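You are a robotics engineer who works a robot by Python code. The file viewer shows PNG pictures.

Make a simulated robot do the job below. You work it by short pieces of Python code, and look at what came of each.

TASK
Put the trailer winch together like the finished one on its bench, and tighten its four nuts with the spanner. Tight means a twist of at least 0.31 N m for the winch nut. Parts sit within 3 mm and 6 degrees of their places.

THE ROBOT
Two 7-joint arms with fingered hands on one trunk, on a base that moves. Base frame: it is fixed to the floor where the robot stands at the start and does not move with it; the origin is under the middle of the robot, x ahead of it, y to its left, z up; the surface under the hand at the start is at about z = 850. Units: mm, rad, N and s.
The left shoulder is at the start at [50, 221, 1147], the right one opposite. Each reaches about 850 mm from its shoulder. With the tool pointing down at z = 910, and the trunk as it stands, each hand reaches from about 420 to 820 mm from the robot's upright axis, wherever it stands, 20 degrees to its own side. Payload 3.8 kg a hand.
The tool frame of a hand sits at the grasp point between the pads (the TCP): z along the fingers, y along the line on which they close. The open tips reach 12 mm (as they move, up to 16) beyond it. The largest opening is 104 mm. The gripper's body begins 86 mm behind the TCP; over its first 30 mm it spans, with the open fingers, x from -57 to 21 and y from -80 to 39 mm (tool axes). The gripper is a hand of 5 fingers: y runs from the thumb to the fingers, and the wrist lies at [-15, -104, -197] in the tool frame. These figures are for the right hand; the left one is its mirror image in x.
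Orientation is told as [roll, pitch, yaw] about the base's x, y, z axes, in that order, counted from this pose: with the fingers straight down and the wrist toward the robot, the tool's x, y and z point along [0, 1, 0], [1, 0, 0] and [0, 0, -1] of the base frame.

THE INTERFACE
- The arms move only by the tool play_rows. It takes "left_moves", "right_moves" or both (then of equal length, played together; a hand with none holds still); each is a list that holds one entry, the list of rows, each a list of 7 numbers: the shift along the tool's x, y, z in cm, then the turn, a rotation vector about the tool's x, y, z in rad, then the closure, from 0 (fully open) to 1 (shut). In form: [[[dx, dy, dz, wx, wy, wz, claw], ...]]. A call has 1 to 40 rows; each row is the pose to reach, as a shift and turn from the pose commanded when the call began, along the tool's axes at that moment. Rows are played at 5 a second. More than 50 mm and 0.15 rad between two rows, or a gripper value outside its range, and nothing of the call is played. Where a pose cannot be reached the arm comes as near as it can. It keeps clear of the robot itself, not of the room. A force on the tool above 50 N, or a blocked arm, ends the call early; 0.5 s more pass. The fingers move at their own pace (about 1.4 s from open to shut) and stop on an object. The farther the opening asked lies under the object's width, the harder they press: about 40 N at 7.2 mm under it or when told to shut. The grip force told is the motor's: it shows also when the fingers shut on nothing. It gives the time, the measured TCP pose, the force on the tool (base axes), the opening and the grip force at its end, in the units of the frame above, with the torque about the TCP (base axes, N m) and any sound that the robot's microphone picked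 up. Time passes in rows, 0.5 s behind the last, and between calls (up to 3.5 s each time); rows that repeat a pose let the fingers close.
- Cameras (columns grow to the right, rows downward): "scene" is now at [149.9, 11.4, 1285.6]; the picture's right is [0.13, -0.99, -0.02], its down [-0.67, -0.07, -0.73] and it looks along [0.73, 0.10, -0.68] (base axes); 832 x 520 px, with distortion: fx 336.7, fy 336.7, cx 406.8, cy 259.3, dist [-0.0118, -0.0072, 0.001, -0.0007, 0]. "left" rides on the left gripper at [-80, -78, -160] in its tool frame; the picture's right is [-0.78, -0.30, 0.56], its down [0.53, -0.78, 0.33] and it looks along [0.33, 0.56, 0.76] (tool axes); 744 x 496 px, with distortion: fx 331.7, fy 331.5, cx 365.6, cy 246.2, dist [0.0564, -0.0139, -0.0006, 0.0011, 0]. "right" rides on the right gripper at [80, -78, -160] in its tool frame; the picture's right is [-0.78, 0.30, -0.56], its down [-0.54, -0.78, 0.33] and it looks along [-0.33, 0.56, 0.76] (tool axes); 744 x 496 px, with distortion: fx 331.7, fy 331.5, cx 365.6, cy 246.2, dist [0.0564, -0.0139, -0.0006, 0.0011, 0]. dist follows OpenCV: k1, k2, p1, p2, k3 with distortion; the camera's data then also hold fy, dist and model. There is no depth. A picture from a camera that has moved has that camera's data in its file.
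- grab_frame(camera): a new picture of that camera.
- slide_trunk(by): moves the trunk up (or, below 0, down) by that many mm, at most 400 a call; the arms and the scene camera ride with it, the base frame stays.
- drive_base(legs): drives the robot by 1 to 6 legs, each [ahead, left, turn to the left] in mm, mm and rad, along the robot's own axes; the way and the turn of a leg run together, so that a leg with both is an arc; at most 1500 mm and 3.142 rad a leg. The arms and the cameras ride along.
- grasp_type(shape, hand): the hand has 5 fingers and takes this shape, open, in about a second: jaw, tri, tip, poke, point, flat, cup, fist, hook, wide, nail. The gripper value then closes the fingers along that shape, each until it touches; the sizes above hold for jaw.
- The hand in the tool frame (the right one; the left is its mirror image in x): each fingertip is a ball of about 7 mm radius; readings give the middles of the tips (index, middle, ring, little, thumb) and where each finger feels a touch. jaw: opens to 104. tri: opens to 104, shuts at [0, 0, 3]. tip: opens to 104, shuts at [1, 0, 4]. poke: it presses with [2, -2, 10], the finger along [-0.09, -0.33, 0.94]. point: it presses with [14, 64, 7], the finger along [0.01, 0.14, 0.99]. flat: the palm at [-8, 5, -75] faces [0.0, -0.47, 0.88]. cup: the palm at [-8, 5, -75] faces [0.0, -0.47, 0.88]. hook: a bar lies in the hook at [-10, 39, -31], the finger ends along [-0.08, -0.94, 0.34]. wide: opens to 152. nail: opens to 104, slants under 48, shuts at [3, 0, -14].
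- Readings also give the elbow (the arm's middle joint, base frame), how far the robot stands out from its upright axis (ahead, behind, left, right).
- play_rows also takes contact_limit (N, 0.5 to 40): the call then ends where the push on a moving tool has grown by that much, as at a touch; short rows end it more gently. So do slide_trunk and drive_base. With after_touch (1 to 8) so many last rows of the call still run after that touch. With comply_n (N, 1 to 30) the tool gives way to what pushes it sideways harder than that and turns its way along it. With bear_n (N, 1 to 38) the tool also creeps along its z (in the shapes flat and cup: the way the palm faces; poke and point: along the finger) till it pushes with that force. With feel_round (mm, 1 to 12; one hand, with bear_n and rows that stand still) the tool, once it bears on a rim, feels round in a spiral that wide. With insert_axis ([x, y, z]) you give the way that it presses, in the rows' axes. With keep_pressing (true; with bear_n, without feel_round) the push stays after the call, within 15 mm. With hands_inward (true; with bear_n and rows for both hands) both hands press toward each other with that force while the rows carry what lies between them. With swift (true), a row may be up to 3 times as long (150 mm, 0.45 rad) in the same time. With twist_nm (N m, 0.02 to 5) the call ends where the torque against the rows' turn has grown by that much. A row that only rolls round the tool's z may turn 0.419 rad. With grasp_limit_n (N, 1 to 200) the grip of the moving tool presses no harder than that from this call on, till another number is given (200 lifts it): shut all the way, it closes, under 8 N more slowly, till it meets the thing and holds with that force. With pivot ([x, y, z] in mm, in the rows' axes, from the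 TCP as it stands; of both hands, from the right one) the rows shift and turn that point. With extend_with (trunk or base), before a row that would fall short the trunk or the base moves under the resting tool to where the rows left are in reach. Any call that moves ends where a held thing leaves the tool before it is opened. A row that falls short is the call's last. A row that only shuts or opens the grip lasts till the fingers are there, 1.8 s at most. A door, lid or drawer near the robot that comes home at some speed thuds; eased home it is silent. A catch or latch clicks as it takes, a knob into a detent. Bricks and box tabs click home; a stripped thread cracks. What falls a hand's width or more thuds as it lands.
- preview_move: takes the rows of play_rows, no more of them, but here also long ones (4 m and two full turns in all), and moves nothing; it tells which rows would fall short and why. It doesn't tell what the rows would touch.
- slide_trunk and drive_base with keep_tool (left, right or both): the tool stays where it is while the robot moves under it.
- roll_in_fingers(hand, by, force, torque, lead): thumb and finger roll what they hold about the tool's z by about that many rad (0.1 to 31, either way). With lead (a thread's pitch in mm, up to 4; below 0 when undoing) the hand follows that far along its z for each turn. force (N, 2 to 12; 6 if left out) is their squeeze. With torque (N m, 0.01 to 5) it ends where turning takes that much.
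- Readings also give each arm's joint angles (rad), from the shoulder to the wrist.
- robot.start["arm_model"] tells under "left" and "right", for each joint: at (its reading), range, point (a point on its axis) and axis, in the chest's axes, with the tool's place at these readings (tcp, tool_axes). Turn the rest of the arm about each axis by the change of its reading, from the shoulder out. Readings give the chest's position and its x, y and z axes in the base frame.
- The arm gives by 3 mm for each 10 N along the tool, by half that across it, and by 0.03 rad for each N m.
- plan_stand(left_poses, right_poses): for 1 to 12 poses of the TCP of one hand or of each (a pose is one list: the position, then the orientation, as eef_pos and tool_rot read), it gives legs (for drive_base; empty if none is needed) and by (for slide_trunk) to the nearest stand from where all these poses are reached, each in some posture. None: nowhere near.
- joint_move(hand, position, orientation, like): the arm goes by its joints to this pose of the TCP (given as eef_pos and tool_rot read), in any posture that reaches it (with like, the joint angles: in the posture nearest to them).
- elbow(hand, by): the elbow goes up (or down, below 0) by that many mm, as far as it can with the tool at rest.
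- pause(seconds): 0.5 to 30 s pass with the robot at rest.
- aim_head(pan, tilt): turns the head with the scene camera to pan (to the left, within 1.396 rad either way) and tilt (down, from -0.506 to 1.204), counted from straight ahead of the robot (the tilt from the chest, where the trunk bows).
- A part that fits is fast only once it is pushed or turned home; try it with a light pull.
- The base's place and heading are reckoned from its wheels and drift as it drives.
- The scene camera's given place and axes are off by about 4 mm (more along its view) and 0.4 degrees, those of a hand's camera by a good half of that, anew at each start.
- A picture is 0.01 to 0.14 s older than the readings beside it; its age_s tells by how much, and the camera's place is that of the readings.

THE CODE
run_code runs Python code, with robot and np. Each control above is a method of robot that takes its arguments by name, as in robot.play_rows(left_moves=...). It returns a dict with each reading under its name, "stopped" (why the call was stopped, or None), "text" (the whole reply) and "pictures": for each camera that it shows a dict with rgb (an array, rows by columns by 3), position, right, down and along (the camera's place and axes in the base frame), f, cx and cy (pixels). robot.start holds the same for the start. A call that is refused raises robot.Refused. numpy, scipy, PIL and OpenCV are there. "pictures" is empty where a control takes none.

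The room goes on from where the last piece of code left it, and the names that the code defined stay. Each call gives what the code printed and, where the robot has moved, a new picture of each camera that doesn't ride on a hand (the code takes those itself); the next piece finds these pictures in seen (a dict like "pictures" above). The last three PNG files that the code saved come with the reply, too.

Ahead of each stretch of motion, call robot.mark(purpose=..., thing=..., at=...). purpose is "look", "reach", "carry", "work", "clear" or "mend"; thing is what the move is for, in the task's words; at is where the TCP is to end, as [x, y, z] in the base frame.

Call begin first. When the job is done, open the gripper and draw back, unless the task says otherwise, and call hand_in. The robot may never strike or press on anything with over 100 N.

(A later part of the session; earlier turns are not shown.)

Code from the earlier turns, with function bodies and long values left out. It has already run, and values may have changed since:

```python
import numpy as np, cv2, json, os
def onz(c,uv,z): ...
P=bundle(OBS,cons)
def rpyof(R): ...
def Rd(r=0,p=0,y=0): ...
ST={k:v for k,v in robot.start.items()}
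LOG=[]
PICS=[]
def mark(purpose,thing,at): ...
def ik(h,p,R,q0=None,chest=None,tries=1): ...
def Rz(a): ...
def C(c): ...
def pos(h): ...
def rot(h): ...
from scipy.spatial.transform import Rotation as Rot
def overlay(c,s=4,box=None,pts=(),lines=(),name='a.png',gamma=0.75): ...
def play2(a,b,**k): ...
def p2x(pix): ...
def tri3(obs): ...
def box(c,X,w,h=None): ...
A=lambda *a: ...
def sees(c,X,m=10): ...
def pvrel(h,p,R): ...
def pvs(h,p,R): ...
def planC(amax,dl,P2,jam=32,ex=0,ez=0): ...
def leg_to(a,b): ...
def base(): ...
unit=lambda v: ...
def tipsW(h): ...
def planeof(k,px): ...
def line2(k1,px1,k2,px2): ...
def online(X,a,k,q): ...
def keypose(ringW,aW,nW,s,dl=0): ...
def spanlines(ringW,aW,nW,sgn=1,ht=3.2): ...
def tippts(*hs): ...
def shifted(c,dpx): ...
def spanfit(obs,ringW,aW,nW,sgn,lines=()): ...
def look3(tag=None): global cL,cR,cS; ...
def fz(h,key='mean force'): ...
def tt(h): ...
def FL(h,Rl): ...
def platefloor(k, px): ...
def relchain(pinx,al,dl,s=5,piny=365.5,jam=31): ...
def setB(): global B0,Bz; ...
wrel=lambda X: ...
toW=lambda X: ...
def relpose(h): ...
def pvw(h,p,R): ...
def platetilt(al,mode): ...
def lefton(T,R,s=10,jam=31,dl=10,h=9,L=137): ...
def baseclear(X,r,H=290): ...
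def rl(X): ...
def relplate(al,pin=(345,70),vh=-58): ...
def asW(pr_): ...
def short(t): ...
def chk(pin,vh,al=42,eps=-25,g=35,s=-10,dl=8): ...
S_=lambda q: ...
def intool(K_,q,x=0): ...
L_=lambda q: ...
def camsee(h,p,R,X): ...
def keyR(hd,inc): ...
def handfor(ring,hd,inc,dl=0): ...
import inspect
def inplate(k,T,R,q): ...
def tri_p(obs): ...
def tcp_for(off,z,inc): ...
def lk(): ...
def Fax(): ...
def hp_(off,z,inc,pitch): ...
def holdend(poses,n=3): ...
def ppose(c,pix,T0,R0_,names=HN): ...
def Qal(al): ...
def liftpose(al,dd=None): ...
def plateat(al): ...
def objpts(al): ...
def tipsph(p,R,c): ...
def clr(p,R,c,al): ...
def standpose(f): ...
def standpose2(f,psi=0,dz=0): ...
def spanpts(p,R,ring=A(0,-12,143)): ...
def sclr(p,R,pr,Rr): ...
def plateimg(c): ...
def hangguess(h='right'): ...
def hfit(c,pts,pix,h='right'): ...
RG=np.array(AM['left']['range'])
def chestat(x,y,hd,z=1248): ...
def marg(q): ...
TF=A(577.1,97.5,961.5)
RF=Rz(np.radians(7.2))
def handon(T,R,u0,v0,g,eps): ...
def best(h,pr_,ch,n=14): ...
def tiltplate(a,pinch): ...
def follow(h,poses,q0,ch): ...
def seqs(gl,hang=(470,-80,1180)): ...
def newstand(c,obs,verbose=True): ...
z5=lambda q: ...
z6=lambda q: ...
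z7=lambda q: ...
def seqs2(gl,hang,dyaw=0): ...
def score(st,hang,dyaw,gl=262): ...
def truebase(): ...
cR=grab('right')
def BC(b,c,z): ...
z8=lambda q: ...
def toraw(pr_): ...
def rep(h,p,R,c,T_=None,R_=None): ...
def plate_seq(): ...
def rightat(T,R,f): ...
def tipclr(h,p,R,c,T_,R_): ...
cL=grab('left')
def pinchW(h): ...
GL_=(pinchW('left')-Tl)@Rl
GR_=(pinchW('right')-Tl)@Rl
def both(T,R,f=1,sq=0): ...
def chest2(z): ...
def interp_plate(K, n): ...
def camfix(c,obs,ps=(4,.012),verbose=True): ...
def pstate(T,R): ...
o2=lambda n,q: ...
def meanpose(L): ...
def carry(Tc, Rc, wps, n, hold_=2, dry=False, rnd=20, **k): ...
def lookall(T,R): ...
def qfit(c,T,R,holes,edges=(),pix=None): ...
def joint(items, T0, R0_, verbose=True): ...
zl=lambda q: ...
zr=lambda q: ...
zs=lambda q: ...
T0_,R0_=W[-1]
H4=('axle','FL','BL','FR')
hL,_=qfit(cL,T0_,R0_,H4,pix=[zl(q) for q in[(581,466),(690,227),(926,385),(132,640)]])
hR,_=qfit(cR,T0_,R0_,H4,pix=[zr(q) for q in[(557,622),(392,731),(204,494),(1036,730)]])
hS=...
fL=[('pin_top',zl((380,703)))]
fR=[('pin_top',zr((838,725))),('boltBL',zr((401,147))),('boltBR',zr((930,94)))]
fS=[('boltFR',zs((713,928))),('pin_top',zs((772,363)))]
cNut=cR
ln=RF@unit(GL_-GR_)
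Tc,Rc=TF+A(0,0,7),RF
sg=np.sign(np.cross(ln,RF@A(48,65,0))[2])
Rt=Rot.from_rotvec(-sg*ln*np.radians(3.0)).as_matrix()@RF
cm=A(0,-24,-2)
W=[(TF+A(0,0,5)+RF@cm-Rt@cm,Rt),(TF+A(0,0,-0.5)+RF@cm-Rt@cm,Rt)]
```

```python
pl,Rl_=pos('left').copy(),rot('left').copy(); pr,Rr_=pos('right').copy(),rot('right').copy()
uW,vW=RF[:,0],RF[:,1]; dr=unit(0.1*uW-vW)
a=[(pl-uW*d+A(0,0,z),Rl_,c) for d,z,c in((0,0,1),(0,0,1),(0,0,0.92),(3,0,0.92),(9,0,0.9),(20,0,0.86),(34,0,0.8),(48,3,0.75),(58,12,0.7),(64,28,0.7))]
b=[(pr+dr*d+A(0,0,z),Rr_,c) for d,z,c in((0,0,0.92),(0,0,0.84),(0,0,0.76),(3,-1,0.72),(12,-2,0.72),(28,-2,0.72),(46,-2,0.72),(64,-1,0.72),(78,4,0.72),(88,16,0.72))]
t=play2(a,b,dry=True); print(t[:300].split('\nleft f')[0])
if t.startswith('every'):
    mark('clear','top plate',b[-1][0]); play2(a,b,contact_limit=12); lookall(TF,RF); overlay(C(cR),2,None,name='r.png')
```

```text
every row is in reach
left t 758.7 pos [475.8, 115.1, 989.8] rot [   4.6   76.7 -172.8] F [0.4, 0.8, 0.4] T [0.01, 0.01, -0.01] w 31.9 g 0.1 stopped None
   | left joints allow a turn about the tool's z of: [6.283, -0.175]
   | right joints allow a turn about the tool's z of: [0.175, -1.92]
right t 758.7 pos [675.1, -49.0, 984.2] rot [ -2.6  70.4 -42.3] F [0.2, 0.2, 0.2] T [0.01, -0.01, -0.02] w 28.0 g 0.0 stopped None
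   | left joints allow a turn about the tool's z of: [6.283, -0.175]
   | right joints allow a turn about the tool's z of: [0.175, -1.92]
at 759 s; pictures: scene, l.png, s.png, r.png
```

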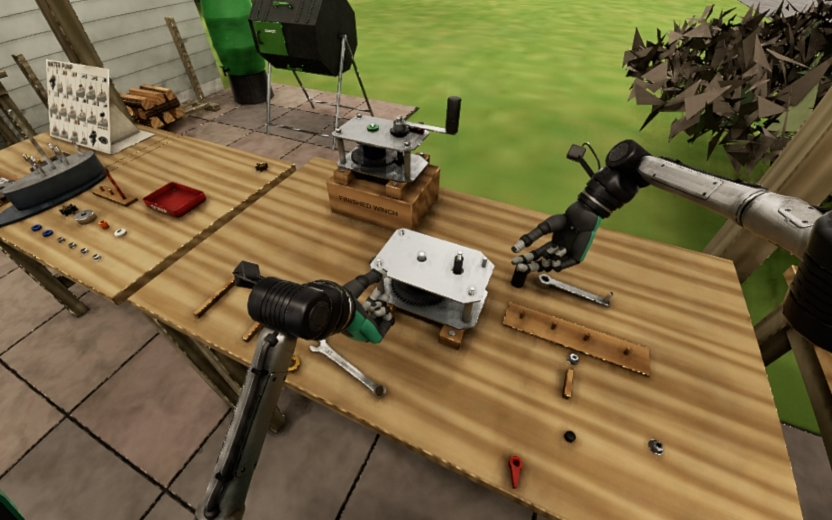

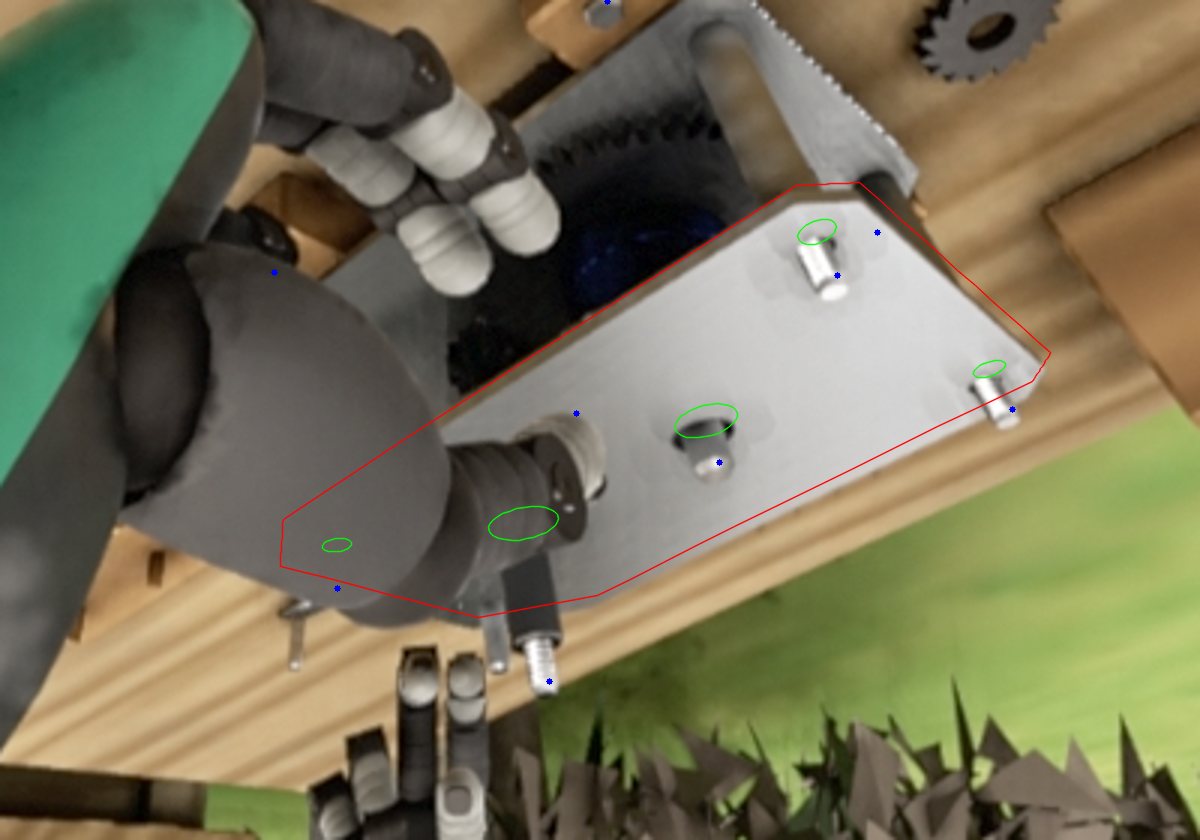

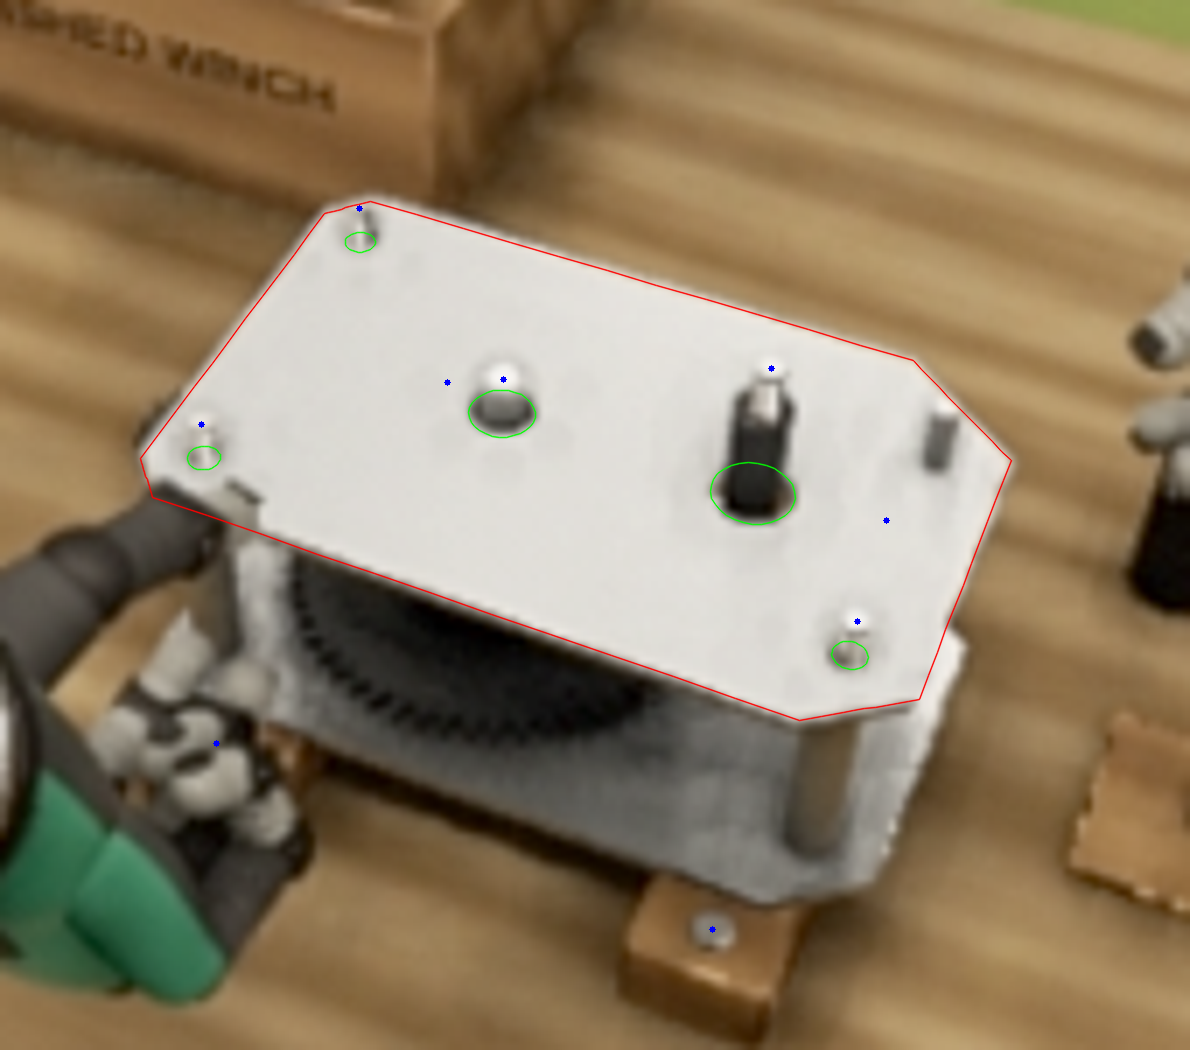

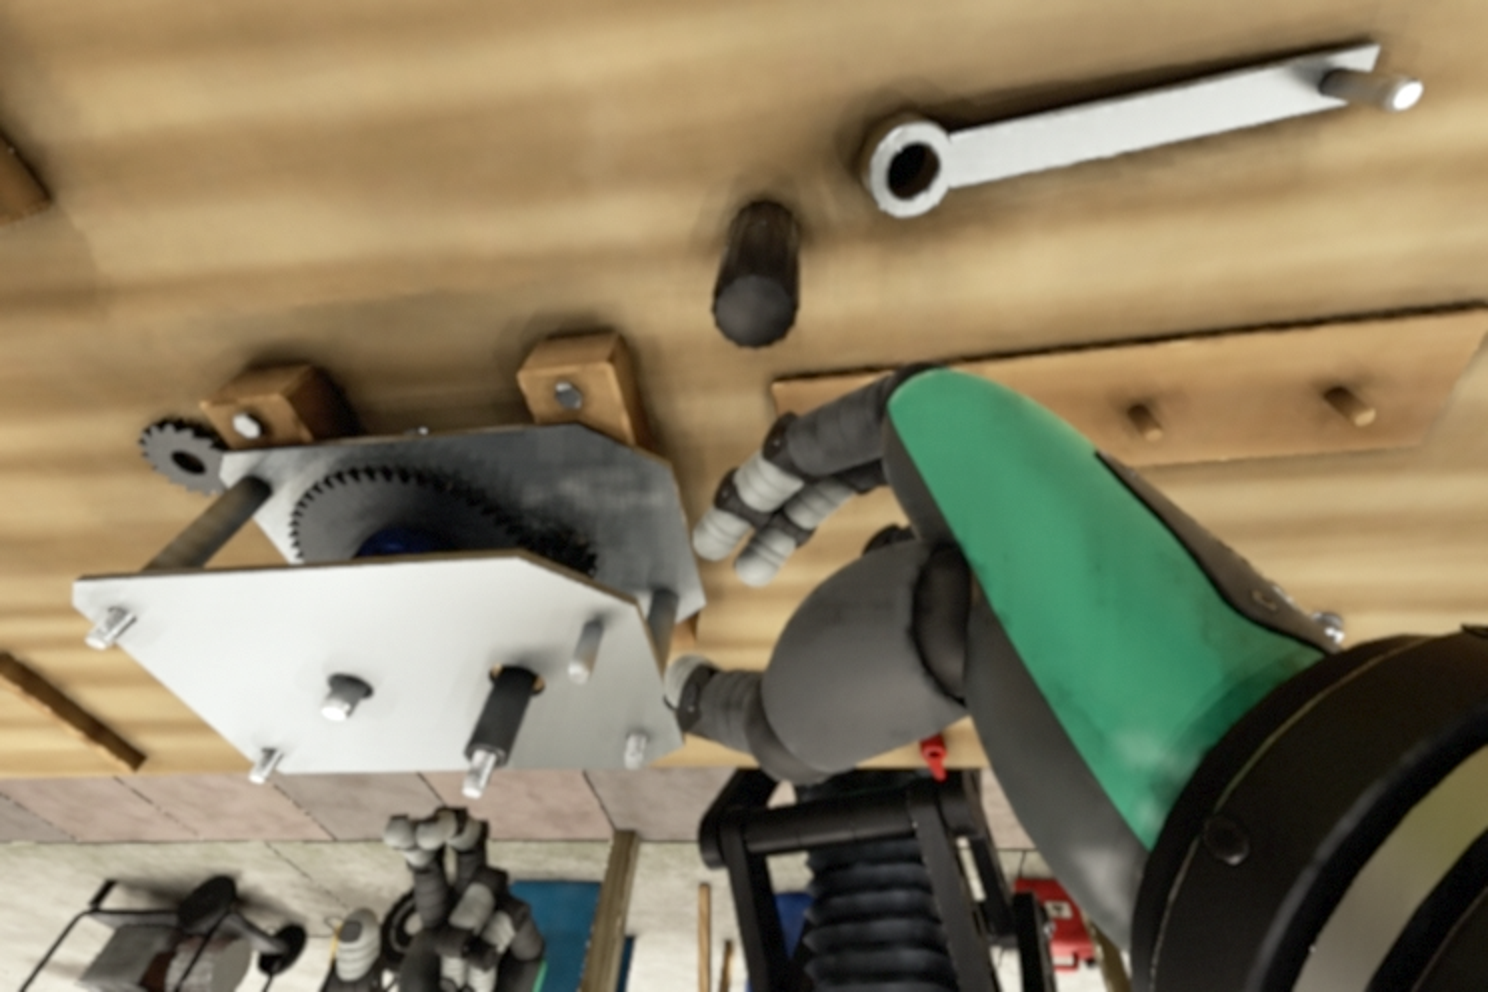

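```python
camfix(cR,[o2('boltBL',(247,425)),o2('boltBR',(568,395)),o2('BL_top',(98,640)),o2('axle_top',(337,707)),o2('pin_top',(472,792)),o2('FL_top',(259,779))])
X,e=tri3([(C(cR),p2x([(422,431)])[0]),(C(cNut),zr((635,160)))]); print(X.round(1),((X-TF)@RF).round(1),e)
overlay(C(cR),14,(180,195,245,235),name='r.png',gamma=0.7)
Xn=TF+RF@A(41,1,0); Xn[2]=855
def visible_under(c):
    o=C(c)['position']; d=o-Xn; X_=Xn+d*((880.8-855)/d[2]); q=(X_-TF)@RF; return q[0]>66 or q[0]<-66, q.round()
cand=[(c['id'],c['cam'],visible_under(c)[1].tolist(),round(float(np.linalg.norm(C(c)['position']-Xn)))) for c in PICS if C(c)['position'][2]>860 and sees(c,Xn,5) and (visible_under(c)[1][0]>58 or visible_under(c)[1][0]<-40)]
print(cand)
```

```text
cam right [-0.5  1.3  3.1] [-0.04 -0.16 -0.02] res [[0.6, 0.1], [0.1, 0.0], [-0.5, 0.3], [-0.7, 2.1], [0.3, -0.6], [0.2, -0.9]]
[622.6 106.9 846.3] [  46.3    3.6 -115.2] [0.4, 0.4]
[(256, 'right', [-107.0, 88.0, -81.0], 1325), (259, 'right', [-106.0, 88.0, -81.0], 1326), (262, 'right', [-106.0, 88.0, -81.0], 1325), (265, 'right', [-105.0, 87.0, -81.0], 1325), (268, 'right', [-105.0, 87.0, -81.0], 1325), (271, 'right', [-107.0, 88.0, -81.0], 1325), (274, 'right', [-107.0, 89.0, -81.0], 1325), (277, 'right', [-107.0, 89.0, -81.0], 1325), (280, 'right', [-107.0, 89.0, -81.0], 1325), (283, 'right', [-108.0, 89.0, -81.0], 1326), (286, 'right', [-108.0, 89.0, -81.0], 1326), (289, 'right', [-107.0, 88.0, -81.0], 1326), (292, 'right', [-106.0, 88.0, -81.0], 1326), (295, 'right', [-106.0, 88.0, -81.0], 1326), (298, 'right', [-105.0, 88.0, -81.0], 1326), (301, 'right', [-104.0, 87.0, -81.0], 1325), (304, 'right', [-105.0, 87.0, -81.0], 1325), (307, 'right', [-105.0, 87.0, -81.0], 1325)]
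at 759 s; pictures: r.png
```

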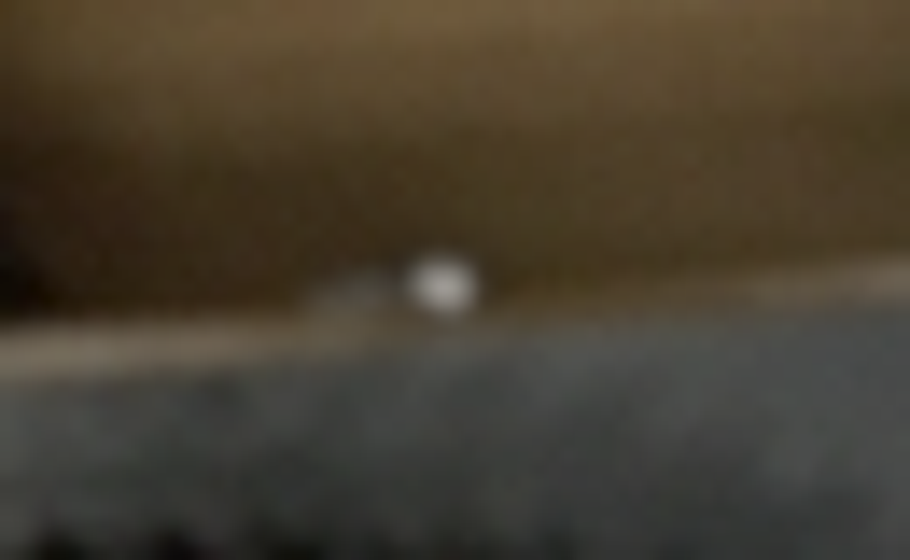

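```python
Xm=A(815,290,1075); cand=[]
for c in PICS:
    try:
        if sees(c,Xm,40) and C(c)['position'][2]>1090: cand.append((round(float(np.linalg.norm(C(c)['position']-Xm))),c['id'],c['cam'],round(float(C(c)['position'][2]))))
    except Exception as e: pass
cand=sorted(cand); print(cand[:16])
for i,nm in ((0,'l.png'),(3,'r.png')):
    c=PICS[cand[i][1]]; overlay(C(c),6,box(C(c),Xm,230,170),name=nm,gamma=0.7)
overlay(C(cS),9,(325,85,475,185),name='s.png',gamma=0.7)
```

```text
[(322, 0, 'left', 1290), (352, 64, 'right', 1197), (358, 11, 'left', 1168), (418, 84, 'left', 1193), (421, 12, 'left', 1154), (423, 81, 'left', 1153), (436, 70, 'right', 1193), (654, 19, 'scene', 1281), (655, 24, 'scene', 1281), (744, 26, 'scene', 1280), (747, 17, 'scene', 1282), (748, 5, 'scene', 1284), (748, 8, 'scene', 1284), (791, 171, 'scene', 1379), (791, 174, 'scene', 1379), (792, 157, 'scene', 1380)]
at 759 s; pictures: l.png, r.png, s.png
```

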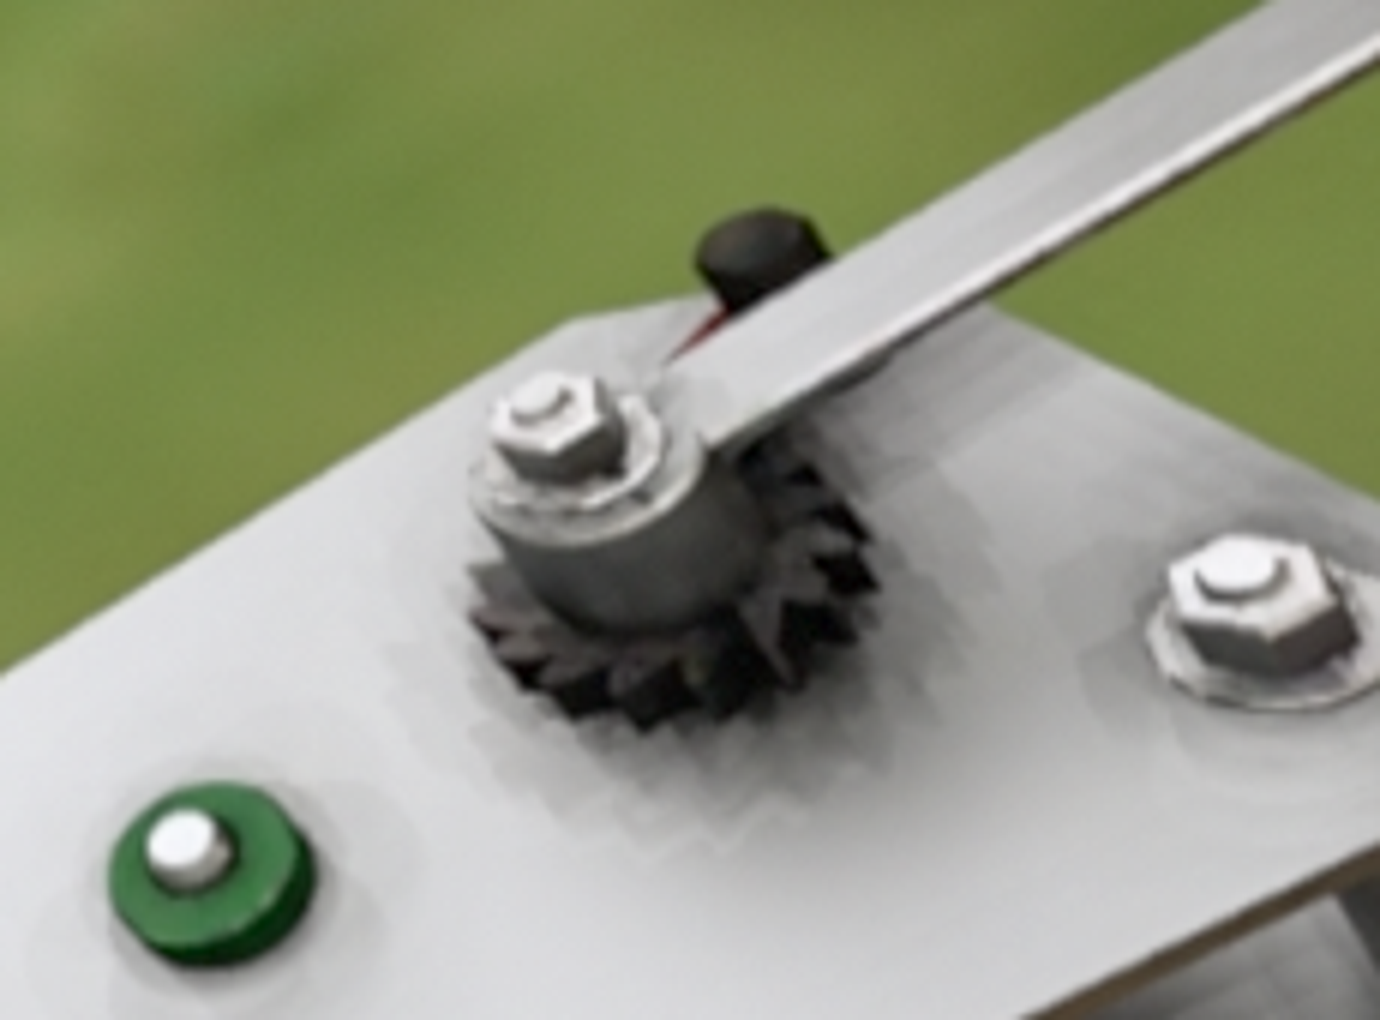

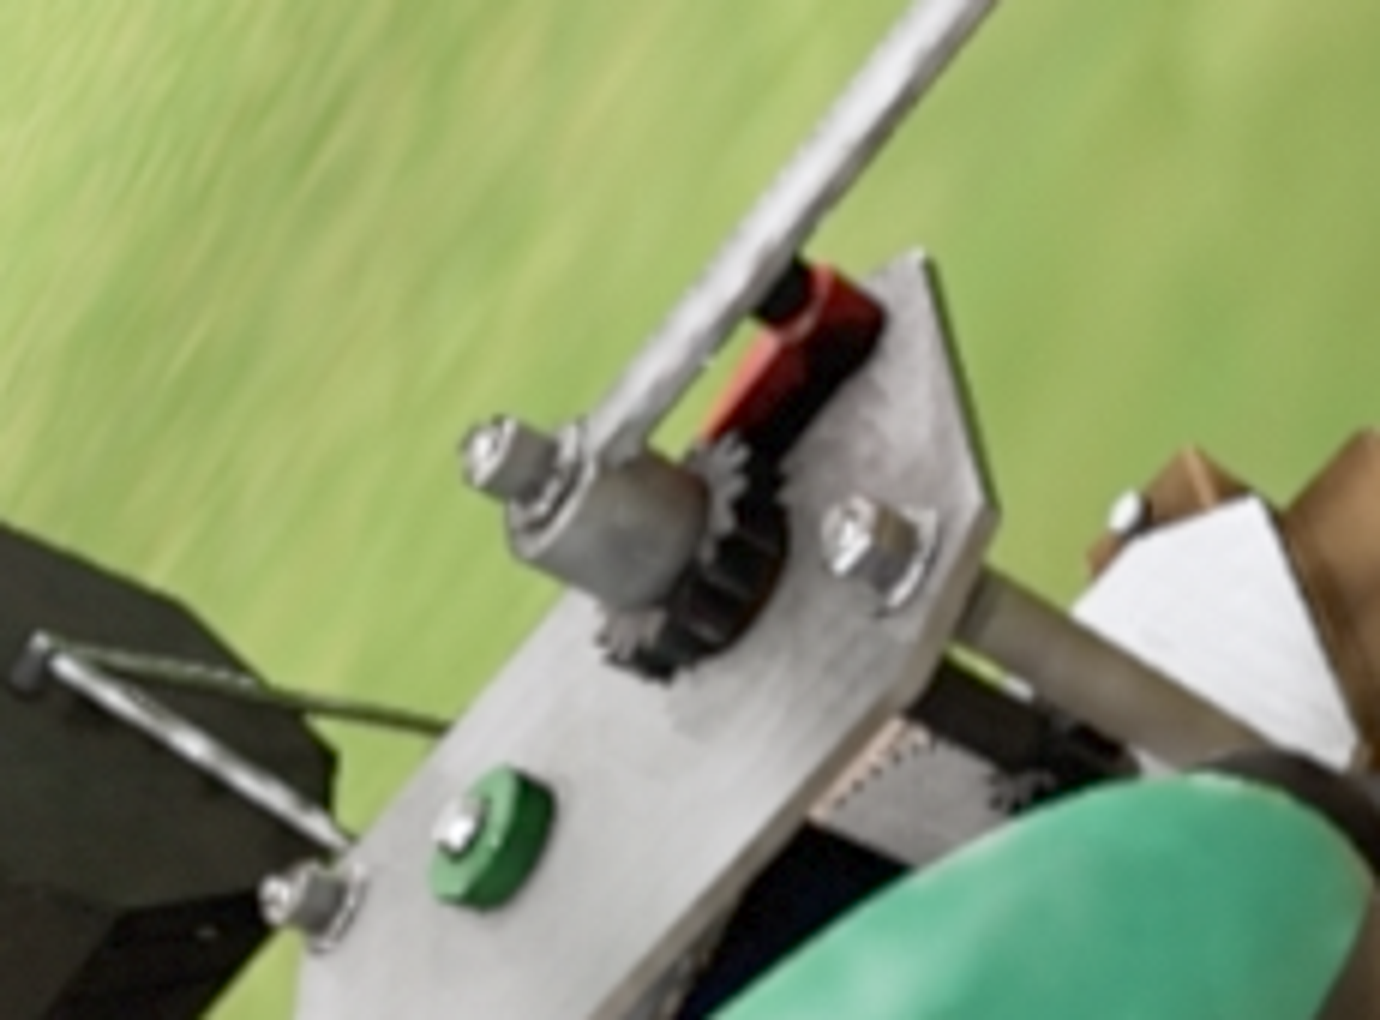

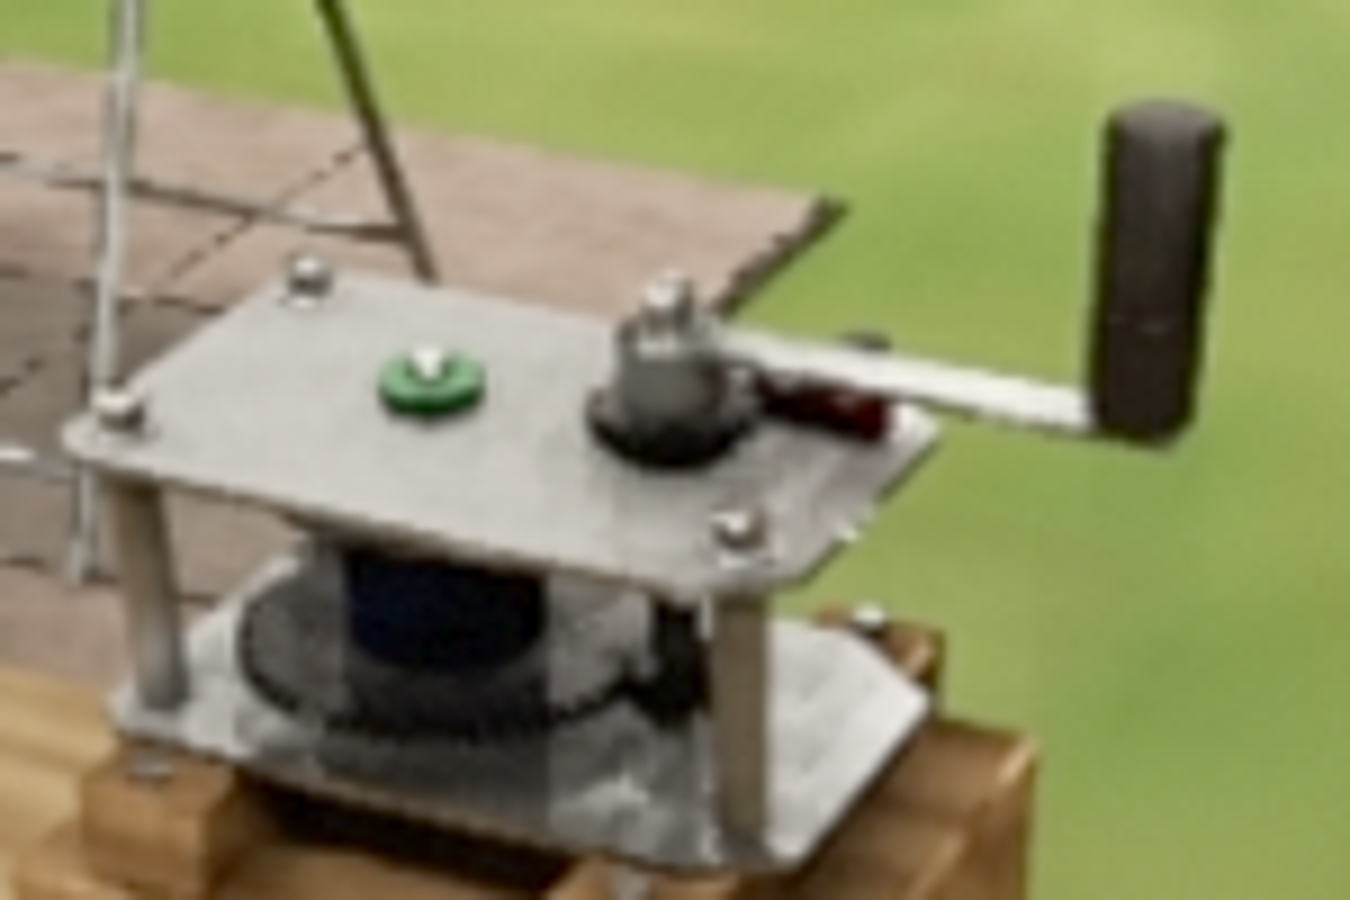

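```python
import types
fs=[(k,v) for k,v in globals().items() if isinstance(v,types.FunctionType) and v.__module__ in(None,'__main__',globals().get('__name__'))]
print([k for k,v in fs][:40])
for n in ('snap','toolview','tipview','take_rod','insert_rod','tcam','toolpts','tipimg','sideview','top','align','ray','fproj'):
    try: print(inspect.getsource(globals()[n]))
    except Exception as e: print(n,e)
for r in LOG:
    if r.get('left_shape')=='nail' or r.get('right_shape')=='nail':
        h='left' if r.get('left_shape')=='nail' else 'right'
        print(r['time'],h,r[h+'_eef_pos'][2],r[h+'_gripper_width'],r[h+'_gripper_force'],r[h+'_fingertips'][0],r[h+'_fingertips'][1],r[h+'_fingertips'][4],r.get(h+'_touch'))
```

```text
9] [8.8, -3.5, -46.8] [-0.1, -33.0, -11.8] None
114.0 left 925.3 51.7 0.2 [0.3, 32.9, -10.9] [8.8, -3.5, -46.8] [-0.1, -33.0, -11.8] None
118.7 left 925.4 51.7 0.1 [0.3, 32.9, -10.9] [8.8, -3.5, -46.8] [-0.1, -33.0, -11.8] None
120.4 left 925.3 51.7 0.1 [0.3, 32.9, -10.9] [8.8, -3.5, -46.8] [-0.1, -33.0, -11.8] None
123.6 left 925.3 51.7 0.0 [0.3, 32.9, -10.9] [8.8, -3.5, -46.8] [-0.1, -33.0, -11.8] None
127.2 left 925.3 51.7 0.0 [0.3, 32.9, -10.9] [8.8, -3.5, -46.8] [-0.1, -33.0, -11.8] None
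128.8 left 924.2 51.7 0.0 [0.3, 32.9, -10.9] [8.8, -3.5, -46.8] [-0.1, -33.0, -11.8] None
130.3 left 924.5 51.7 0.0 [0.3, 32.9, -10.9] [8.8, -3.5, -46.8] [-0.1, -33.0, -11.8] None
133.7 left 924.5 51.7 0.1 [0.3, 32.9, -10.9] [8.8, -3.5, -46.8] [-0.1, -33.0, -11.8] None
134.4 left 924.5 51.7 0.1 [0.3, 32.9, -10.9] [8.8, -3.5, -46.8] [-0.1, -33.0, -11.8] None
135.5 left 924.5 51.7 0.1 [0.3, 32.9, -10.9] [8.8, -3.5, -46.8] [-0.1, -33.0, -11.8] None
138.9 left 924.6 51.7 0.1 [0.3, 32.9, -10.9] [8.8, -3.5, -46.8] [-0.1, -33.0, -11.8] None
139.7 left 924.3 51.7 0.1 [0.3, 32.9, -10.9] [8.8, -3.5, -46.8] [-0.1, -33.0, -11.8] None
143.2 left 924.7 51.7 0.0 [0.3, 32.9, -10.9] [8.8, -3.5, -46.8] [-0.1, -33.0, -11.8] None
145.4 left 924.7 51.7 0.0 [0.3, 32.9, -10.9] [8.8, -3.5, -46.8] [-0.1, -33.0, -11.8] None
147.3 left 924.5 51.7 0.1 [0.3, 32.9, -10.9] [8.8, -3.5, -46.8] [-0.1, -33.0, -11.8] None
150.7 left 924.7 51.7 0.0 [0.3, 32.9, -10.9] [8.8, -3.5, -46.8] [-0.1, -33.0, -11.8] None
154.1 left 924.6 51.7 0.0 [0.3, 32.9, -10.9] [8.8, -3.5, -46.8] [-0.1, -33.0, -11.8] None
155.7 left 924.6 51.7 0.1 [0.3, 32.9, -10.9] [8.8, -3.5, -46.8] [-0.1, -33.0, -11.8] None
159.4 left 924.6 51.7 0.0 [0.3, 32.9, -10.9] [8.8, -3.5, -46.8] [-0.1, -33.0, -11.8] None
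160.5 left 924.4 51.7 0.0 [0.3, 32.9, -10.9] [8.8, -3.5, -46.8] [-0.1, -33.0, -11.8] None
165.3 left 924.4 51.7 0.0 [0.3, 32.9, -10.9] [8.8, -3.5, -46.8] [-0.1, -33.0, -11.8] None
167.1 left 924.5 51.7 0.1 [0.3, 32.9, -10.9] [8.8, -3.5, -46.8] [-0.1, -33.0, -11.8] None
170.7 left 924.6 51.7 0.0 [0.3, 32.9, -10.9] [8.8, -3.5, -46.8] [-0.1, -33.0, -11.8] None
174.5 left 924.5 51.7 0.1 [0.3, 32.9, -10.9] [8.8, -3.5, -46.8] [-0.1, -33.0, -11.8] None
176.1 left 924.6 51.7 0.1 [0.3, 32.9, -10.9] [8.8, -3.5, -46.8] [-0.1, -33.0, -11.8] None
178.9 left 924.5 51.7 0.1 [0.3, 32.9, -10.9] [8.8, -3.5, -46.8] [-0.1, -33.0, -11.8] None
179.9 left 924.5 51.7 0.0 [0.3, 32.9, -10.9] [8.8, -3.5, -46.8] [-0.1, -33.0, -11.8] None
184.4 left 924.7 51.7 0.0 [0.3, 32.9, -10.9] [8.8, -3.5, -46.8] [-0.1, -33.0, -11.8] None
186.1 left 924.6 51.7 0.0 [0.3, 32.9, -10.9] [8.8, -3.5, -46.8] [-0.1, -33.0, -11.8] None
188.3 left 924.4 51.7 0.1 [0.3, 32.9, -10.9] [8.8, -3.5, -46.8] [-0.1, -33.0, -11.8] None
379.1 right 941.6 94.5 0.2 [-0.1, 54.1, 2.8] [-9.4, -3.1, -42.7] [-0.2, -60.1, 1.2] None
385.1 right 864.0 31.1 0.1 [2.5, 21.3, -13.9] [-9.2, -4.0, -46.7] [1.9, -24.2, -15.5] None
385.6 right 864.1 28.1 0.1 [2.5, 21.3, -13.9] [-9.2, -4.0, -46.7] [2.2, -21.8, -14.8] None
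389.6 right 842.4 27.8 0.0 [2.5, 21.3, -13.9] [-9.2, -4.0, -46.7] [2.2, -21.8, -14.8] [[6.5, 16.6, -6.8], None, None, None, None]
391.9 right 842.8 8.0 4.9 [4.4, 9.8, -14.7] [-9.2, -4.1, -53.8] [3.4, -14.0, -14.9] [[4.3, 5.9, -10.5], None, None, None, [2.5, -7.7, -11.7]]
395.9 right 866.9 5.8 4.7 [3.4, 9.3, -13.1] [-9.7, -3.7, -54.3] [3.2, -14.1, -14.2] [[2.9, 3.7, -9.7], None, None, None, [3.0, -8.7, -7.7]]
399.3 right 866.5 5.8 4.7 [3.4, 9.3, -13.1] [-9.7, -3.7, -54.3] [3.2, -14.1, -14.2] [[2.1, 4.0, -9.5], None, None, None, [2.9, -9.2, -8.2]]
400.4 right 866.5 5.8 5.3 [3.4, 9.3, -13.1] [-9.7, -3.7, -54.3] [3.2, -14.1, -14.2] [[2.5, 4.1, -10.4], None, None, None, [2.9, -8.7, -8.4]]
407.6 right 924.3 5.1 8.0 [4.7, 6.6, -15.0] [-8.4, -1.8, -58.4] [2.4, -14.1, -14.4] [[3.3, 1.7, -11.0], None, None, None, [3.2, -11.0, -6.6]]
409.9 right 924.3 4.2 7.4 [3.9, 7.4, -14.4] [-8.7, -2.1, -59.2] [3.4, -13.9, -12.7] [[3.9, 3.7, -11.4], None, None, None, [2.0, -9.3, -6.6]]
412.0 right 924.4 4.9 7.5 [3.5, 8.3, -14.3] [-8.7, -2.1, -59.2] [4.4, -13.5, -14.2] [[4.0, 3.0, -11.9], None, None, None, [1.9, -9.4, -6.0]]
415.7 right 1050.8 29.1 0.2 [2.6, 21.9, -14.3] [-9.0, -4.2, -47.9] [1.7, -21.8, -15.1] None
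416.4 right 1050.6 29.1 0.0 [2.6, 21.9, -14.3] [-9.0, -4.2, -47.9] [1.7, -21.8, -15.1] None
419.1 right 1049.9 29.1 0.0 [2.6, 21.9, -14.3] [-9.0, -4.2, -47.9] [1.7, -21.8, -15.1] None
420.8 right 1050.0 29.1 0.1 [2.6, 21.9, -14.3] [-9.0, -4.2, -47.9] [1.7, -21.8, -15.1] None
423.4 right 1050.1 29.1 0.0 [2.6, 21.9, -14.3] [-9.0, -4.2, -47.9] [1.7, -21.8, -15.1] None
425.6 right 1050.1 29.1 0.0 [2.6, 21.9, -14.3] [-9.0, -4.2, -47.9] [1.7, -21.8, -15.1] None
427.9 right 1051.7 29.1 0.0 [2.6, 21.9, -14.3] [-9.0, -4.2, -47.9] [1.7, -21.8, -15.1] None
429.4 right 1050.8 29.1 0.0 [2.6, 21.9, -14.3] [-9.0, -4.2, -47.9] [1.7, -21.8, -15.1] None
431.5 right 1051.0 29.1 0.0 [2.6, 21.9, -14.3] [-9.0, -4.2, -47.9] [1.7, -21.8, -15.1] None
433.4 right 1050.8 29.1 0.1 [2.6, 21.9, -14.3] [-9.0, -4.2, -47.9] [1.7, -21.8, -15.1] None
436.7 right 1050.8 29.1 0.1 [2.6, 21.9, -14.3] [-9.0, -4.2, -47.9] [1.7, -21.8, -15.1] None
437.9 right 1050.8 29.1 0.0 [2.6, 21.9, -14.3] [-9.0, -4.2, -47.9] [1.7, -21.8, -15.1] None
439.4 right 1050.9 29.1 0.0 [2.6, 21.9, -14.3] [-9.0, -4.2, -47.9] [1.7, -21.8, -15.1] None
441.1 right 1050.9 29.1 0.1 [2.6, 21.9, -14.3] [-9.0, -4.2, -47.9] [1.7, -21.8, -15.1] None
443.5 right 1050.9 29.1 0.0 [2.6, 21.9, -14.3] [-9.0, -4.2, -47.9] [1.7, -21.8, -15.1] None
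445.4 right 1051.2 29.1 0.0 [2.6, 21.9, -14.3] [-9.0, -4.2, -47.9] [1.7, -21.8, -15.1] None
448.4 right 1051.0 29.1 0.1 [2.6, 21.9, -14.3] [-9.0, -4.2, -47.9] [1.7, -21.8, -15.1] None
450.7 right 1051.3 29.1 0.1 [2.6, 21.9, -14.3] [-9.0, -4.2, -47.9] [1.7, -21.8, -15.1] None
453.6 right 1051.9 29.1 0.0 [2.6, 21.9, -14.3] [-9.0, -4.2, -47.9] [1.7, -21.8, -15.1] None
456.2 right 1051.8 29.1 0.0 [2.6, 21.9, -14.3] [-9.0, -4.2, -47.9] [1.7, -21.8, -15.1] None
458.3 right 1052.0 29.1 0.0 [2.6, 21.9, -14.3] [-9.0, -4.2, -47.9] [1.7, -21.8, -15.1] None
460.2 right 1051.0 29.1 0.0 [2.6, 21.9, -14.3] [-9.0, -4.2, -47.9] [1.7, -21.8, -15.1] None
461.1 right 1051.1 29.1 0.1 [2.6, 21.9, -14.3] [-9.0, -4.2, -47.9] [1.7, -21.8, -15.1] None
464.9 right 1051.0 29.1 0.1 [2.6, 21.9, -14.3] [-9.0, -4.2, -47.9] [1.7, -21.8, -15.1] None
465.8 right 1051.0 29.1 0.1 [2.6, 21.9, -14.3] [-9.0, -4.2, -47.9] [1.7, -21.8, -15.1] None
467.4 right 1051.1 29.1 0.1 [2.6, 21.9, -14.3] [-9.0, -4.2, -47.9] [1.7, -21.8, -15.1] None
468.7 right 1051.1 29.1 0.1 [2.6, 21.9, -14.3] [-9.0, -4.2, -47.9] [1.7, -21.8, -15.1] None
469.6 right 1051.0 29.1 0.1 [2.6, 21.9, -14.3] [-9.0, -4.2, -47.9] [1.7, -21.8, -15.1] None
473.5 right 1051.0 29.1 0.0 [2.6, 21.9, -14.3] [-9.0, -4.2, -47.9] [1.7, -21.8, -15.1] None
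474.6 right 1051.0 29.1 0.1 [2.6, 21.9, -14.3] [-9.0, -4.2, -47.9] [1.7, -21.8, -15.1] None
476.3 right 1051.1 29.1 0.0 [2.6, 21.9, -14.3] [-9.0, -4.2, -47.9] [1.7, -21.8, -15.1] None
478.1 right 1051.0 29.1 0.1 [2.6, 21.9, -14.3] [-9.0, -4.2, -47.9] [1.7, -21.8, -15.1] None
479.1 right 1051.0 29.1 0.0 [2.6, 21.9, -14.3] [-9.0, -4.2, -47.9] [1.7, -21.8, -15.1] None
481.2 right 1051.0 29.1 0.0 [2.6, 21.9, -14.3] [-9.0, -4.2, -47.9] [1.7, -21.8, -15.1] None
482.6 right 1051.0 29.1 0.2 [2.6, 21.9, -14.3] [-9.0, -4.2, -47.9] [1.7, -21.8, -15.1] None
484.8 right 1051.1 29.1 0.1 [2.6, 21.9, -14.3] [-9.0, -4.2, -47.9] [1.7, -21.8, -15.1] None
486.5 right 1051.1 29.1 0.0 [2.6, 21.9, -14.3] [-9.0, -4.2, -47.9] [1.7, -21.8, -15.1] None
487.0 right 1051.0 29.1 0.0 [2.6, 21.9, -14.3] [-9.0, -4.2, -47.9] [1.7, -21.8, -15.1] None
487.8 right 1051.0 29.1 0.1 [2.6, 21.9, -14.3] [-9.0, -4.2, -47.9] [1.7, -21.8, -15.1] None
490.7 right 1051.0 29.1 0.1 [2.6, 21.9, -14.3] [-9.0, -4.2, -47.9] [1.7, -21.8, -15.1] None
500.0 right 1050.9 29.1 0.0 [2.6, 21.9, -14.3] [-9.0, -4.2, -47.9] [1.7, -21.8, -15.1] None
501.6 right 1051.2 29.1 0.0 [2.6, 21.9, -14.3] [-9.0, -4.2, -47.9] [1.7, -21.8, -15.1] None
at 759 s; pictures: none, as the robot has not moved
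```

```python
last={}
for r in LOG:
  for h in('left','right'):
    if r.get(h+'_shape') in('nail','tip') and r['time']<200:
        key=(round(r[h+'_eef_pos'][2]/3),round(r[h+'_gripper_width']/3))
        if key!=last.get(h): print(r['time'],h[0],r[h+'_shape'],r[h+'_eef_pos'][2],r[h+'_gripper_width'],r[h+'_gripper_force'],r[h+'_fingertips'][0],r[h+'_fingertips'][4],[r[h+'_touch'][i] for i in(0,4)] if h+'_touch' in r else '')
        last[h]=key
```

```text
65.5 l nail 1031.5 95.1 0.1 [-2.0, 56.2, 2.6] [-0.4, -56.8, 1.6] 
68.0 l nail 889.9 30.0 0.1 [-2.6, 19.5, -14.4] [-2.2, -23.3, -15.0] 
69.4 l nail 849.1 29.1 0.1 [-1.8, 22.4, -12.9] [-2.2, -23.3, -15.0] 
70.4 l nail 844.8 29.1 0.0 [-1.8, 22.4, -12.9] [-2.2, -23.3, -15.0] 
72.8 l nail 844.4 11.5 4.9 [-2.8, 13.1, -13.2] [-2.9, -15.1, -15.0] [[-5.8, 7.8, -12.3], [-4.4, -10.2, -12.3]]
74.1 l nail 871.1 10.8 5.2 [-3.4, 11.3, -13.2] [-2.9, -15.1, -15.0] [[-4.9, 8.7, -7.8], [-5.7, -9.6, -9.0]]
77.0 l nail 1019.0 10.8 4.3 [-3.4, 11.3, -13.2] [-2.9, -15.1, -15.0] [[-5.0, 8.1, -8.2], [-4.7, -10.0, -9.2]]
77.8 l nail 1008.6 10.8 4.7 [-3.4, 11.3, -13.2] [-2.9, -15.1, -15.0] [[-5.4, 8.1, -7.7], [-4.6, -10.2, -9.6]]
79.5 l nail 1001.1 10.6 4.7 [-3.4, 11.3, -13.2] [-1.4, -15.9, -15.4] [[-5.3, 8.5, -8.6], [-4.8, -10.5, -8.0]]
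81.1 l nail 987.0 10.7 5.1 [-3.4, 11.3, -13.2] [-1.4, -15.9, -15.4] [[-5.3, 8.2, -7.6], [-4.9, -10.2, -8.5]]
83.3 l nail 940.9 10.6 4.8 [-3.4, 11.3, -13.2] [-2.7, -15.5, -15.7] [[-5.2, 8.6, -8.3], [-4.8, -9.4, -7.9]]
84.8 l nail 941.0 31.7 0.1 [-1.7, 22.9, -13.8] [-3.2, -24.6, -14.9] 
88.7 l nail 925.4 52.5 0.0 [0.3, 32.9, -10.9] [-0.1, -33.0, -11.8] 
90.3 l nail 925.4 51.7 0.0 [0.3, 32.9, -10.9] [-0.1, -33.0, -11.8]
at 759 s; pictures: none, as the robot has not moved
```

```python
def chest3(x,y,hd,z):
    f=(1271-z)/119; Z=Rz(np.radians(hd)); return A(x,y,0)+Z@A(-17+29*f,0,z),Z@Rot.from_euler('y',0.037+0.10*f).as_matrix()
qL=A(0.44,0.7,-0.44,1.8,0.6,-1.5,0.6); qR=A(0.7,0.8,-0.8,1.8,0.9,-1.2,0.5)
KP={'left':[('green',(400,305,845),7),('yellow',(320,215,845),-40),('ratchet',(607,226,845),-83),('ratchet0',(607,226,845),-40),('axle',(577,97,960),7),('post',(586,27,1015),-20),('post',(586,27,960),-20),('nut4',(670,110,845),-83),('BL',(616,168,975),-10),('BL',(616,168,975),-60)],
 'right':[('pawl',(375,-182,845),97),('pawl0',(375,-182,845),7),('pawlpin',(622,-10,960),20),('cap',(458,-238,845),7),('crank',(748,-135,850),7),('crankon',(589,5,1010),7),('nut1',(596,-211,845),7),('nut3',(430,-469,845),0),('FR',(549,-17,975),20),('BL',(616,168,975),30),('grip',(718,-64,900),20),('gripon',(602,-99,1060),20),('span',(500,-411,845),-83),('span+',(500,-411,845),97)]}
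for st in [(10,20,7,1271),(10,20,7,1200),(50,20,7,1230)]:
    ch=chest3(*st); print(st)
    for h,q0 in(('left',qL),('right',qR)):
        print('  ',[(n,(round(float(marg(q).min()),2) if e<1.5 else -round(e))) for n,p_,y in KP[h] for e,q in [ik(h,A(*p_),Rd(0,0,y),q0=q0,chest=ch)]])
```

```text
(10, 20, 7, 1271)
   [('green', 0.46), ('yellow', 0.32), ('ratchet', -23), ('ratchet0', 0.7), ('axle', 0.58), ('post', 0.57), ('post', 0.54), ('nut4', -68), ('BL', 0.67), ('BL', 0.63)]
   [('pawl', 0.66), ('pawl0', 0.23), ('pawlpin', 0.83), ('cap', 0.49), ('crank', -5), ('crankon', 0.55), ('nut1', 1.0), ('nut3', 0.81), ('FR', 0.69), ('BL', 0.44), ('grip', 0.71), ('gripon', 0.66), ('span', 0.35), ('span+', 0.34)]
(10, 20, 7, 1200)
   [('green', 0.25), ('yellow', 0.1), ('ratchet', 0.51), ('ratchet0', 0.79), ('axle', 0.39), ('post', 0.53), ('post', 0.61), ('nut4', -37), ('BL', 0.57), ('BL', 0.54)]
   [('pawl', 0.46), ('pawl0', 0.0), ('pawlpin', 0.65), ('cap', 0.28), ('crank', 0.81), ('crankon', 0.38), ('nut1', 0.78), ('nut3', 0.62), ('FR', 0.52), ('BL', 0.49), ('grip', 0.82), ('gripon', 0.47), ('span', 0.28), ('span+', 0.3)]
(50, 20, 7, 1230)
   [('green', 0.21), ('yellow', 0.08), ('ratchet', 0.61), ('ratchet0', 0.85), ('axle', 0.4), ('post', 0.55), ('post', 0.64), ('nut4', -18), ('BL', 0.58), ('BL', 0.57)]
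   [('pawl', 0.4), ('pawl0', -3), ('pawlpin', 0.66), ('cap', 0.24), ('crank', 0.92), ('crankon', 0.37), ('nut1', 0.7), ('nut3', 0.56), ('FR', 0.46), ('BL', 0.56), ('grip', 0.9), ('gripon', 0.52), ('span', 0.31), ('span+', 0.41)]
at 759 s; pictures: none, as the robot has not moved
```

```python
import inspect, time
look3()
print(pos('left'), rpyof(rot('left')), pos('right'), rpyof(rot('right')))
```

```text
[461.62 105.89 989.8 ] [ 0.08  1.34 -3.03] [658.56 -61.04 984.2 ] [-0.05  1.23 -0.75]
at 759 s; pictures: none, as the robot has not moved
```

```python
overlay(C(cS),2,name='a.png'); overlay(C(cL),1,name='b.png'); overlay(C(cR),1,name='c.png')
print(ST['left_joint angles'],ST['right_joint angles'])
print(RG)
print([k for k in ST.keys()])
print(P)
```

```text
[-0.084, -0.009, -0.265, 2.265, 0.08, -1.471, 3.002] [1.484, 0.461, -1.834, 0.661, 2.325, -1.47, 1.243]
[[-1.15  2.97]
 [-0.4   2.57]
 [-2.57  2.57]
 [ 0.03  2.51]
 [-2.86  2.86]
 [-2.01  2.01]
 [-3.    3.  ]]
['stopped', 'text', 'time', 'left_eef_pos', 'left_tool_rot', 'left_wrist_force', 'left_wrist_torque', 'left_gripper_width', 'left_gripper_force', 'left_shape', 'left_fingertips', 'left_joint angles', 'left_elbow', 'right_eef_pos', 'right_tool_rot', 'right_wrist_force', 'right_wrist_torque', 'right_gripper_width', 'right_gripper_force', 'right_shape', 'right_fingertips', 'right_joint angles', 'right_elbow', 'trunk travel left (down, up)', 'robot x, y, heading', 'stands out', 'chest position', 'chest axes', 'head pan, tilt', 'pictures', 'arm_model', "left joints allow a turn about the tool's z of", 'left_mean force', 'left_touch', 'right_mean force', 'stopped in row 19 (left hand)', "right joints allow a turn about the tool's z of", 'right_touch', 'stopped in row 6 (right hand)', 'stopped in row 5 (left hand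)', 'stopped in row 6 (left hand)', 'stopped in row 19 (right hand)', 'stopped in row 15 (right hand)', 'stopped in row 7 (right hand)', 'stopped in row 20 (right hand)', 'stopped in row 11 (left hand)', 'stopped in row 8 (left hand)', 'cut short', 'stopped in row 4 (left hand)', 'stopped in row 3 (right hand)', 'left hand out of reach, approached as far as the arm can', 'stopped in row 9 (left hand)', 'stopped in row 3 (left hand)', 'right hand out of reach, approached as far as the arm can', 'stopped in row 4 (right hand)']
{'axle_top': array([577.08,  97.46, 974.14]), 'pin_top': array([ 586.05,   27.08, 1006.25]), 'FR_top': array([549.3 , -17.06, 974.29]), 'FL_top': array([521.06, 156.02, 974.11]), 'BL_top': array([616.55, 168.17, 974.22]), 'pin_bot': array([585.98,  27.02, 885.35]), 'FR_bot': array([549.37, -17.15, 885.39]), 'FL_bot': array([520.93, 156.04, 885.37]), 'BL_bot': array([616.55, 168.15, 885.4 ]), 'boltBR': array([667.42,  13.21, 884.02]), 'boltBL': array([649.02, 157.1 , 884.01]), 'boltFR': array([510.51,  -6.86, 884.  ]), 'boltFL': array([492.05, 137.03, 884.  ]), 'drum': array([449.97,   8.72, 895.16]), 'washer': array([393.8 , -94.39, 857.35]), 'cornerBR1': array([655.39,  11.69, 883.76]), 'sp1': array([ 632.44, -101.77,  930.13]), 'sp2': array([ 640.3 , -161.14,  930.2 ]), 'sp3': array([ 647.98, -220.66,  930.13]), 'nut1': array([ 596.56, -210.89,  860.23]), 'grip': array([718.51, -64.25, 919.85]), 'crankhub': array([ 745.94, -113.11,  871.  ]), 'crankpin': array([ 764.9 , -238.32,  882.87]), 'cap': array([ 459.11, -238.42,  857.77]), 'gear': array([645.19, 335.11, 871.04]), 'ratchet': array([607.65, 225.58, 859.61]), 'm_nutpin': array([ 812.2 ,  297.39, 1105.7 ]), 'm_nutFR': array([ 776.13,  253.89, 1073.8 ]), 'm_griptop': array([ 827.35,  174.17, 1163.47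]), 'm_boltFR': array([736.64, 263.7 , 985.09]), 'm_boltFL': array([720.03, 408.25, 984.17]), 'm_axle': array([ 803.29,  368.41, 1073.78]), 'm_nutFL': array([ 747.84,  426.54, 1074.07]), 'm_nutBL': array([ 842.01,  437.87, 1073.94]), 'm_pawlcap': array([ 846.,  262., 1083.]), 'pinion': array([ 844.28, -292.53,  952.56]), 'nut2': array([ 515.37, -356.78,  858.38]), 'flange': array([565.67, 504.5 , 863.77]), 'green': array([399.24, 304.57, 863.05]), 'yellow': array([320.5, 215. , 854. ])}
at 759 s; pictures: a.png, b.png, c.png
```

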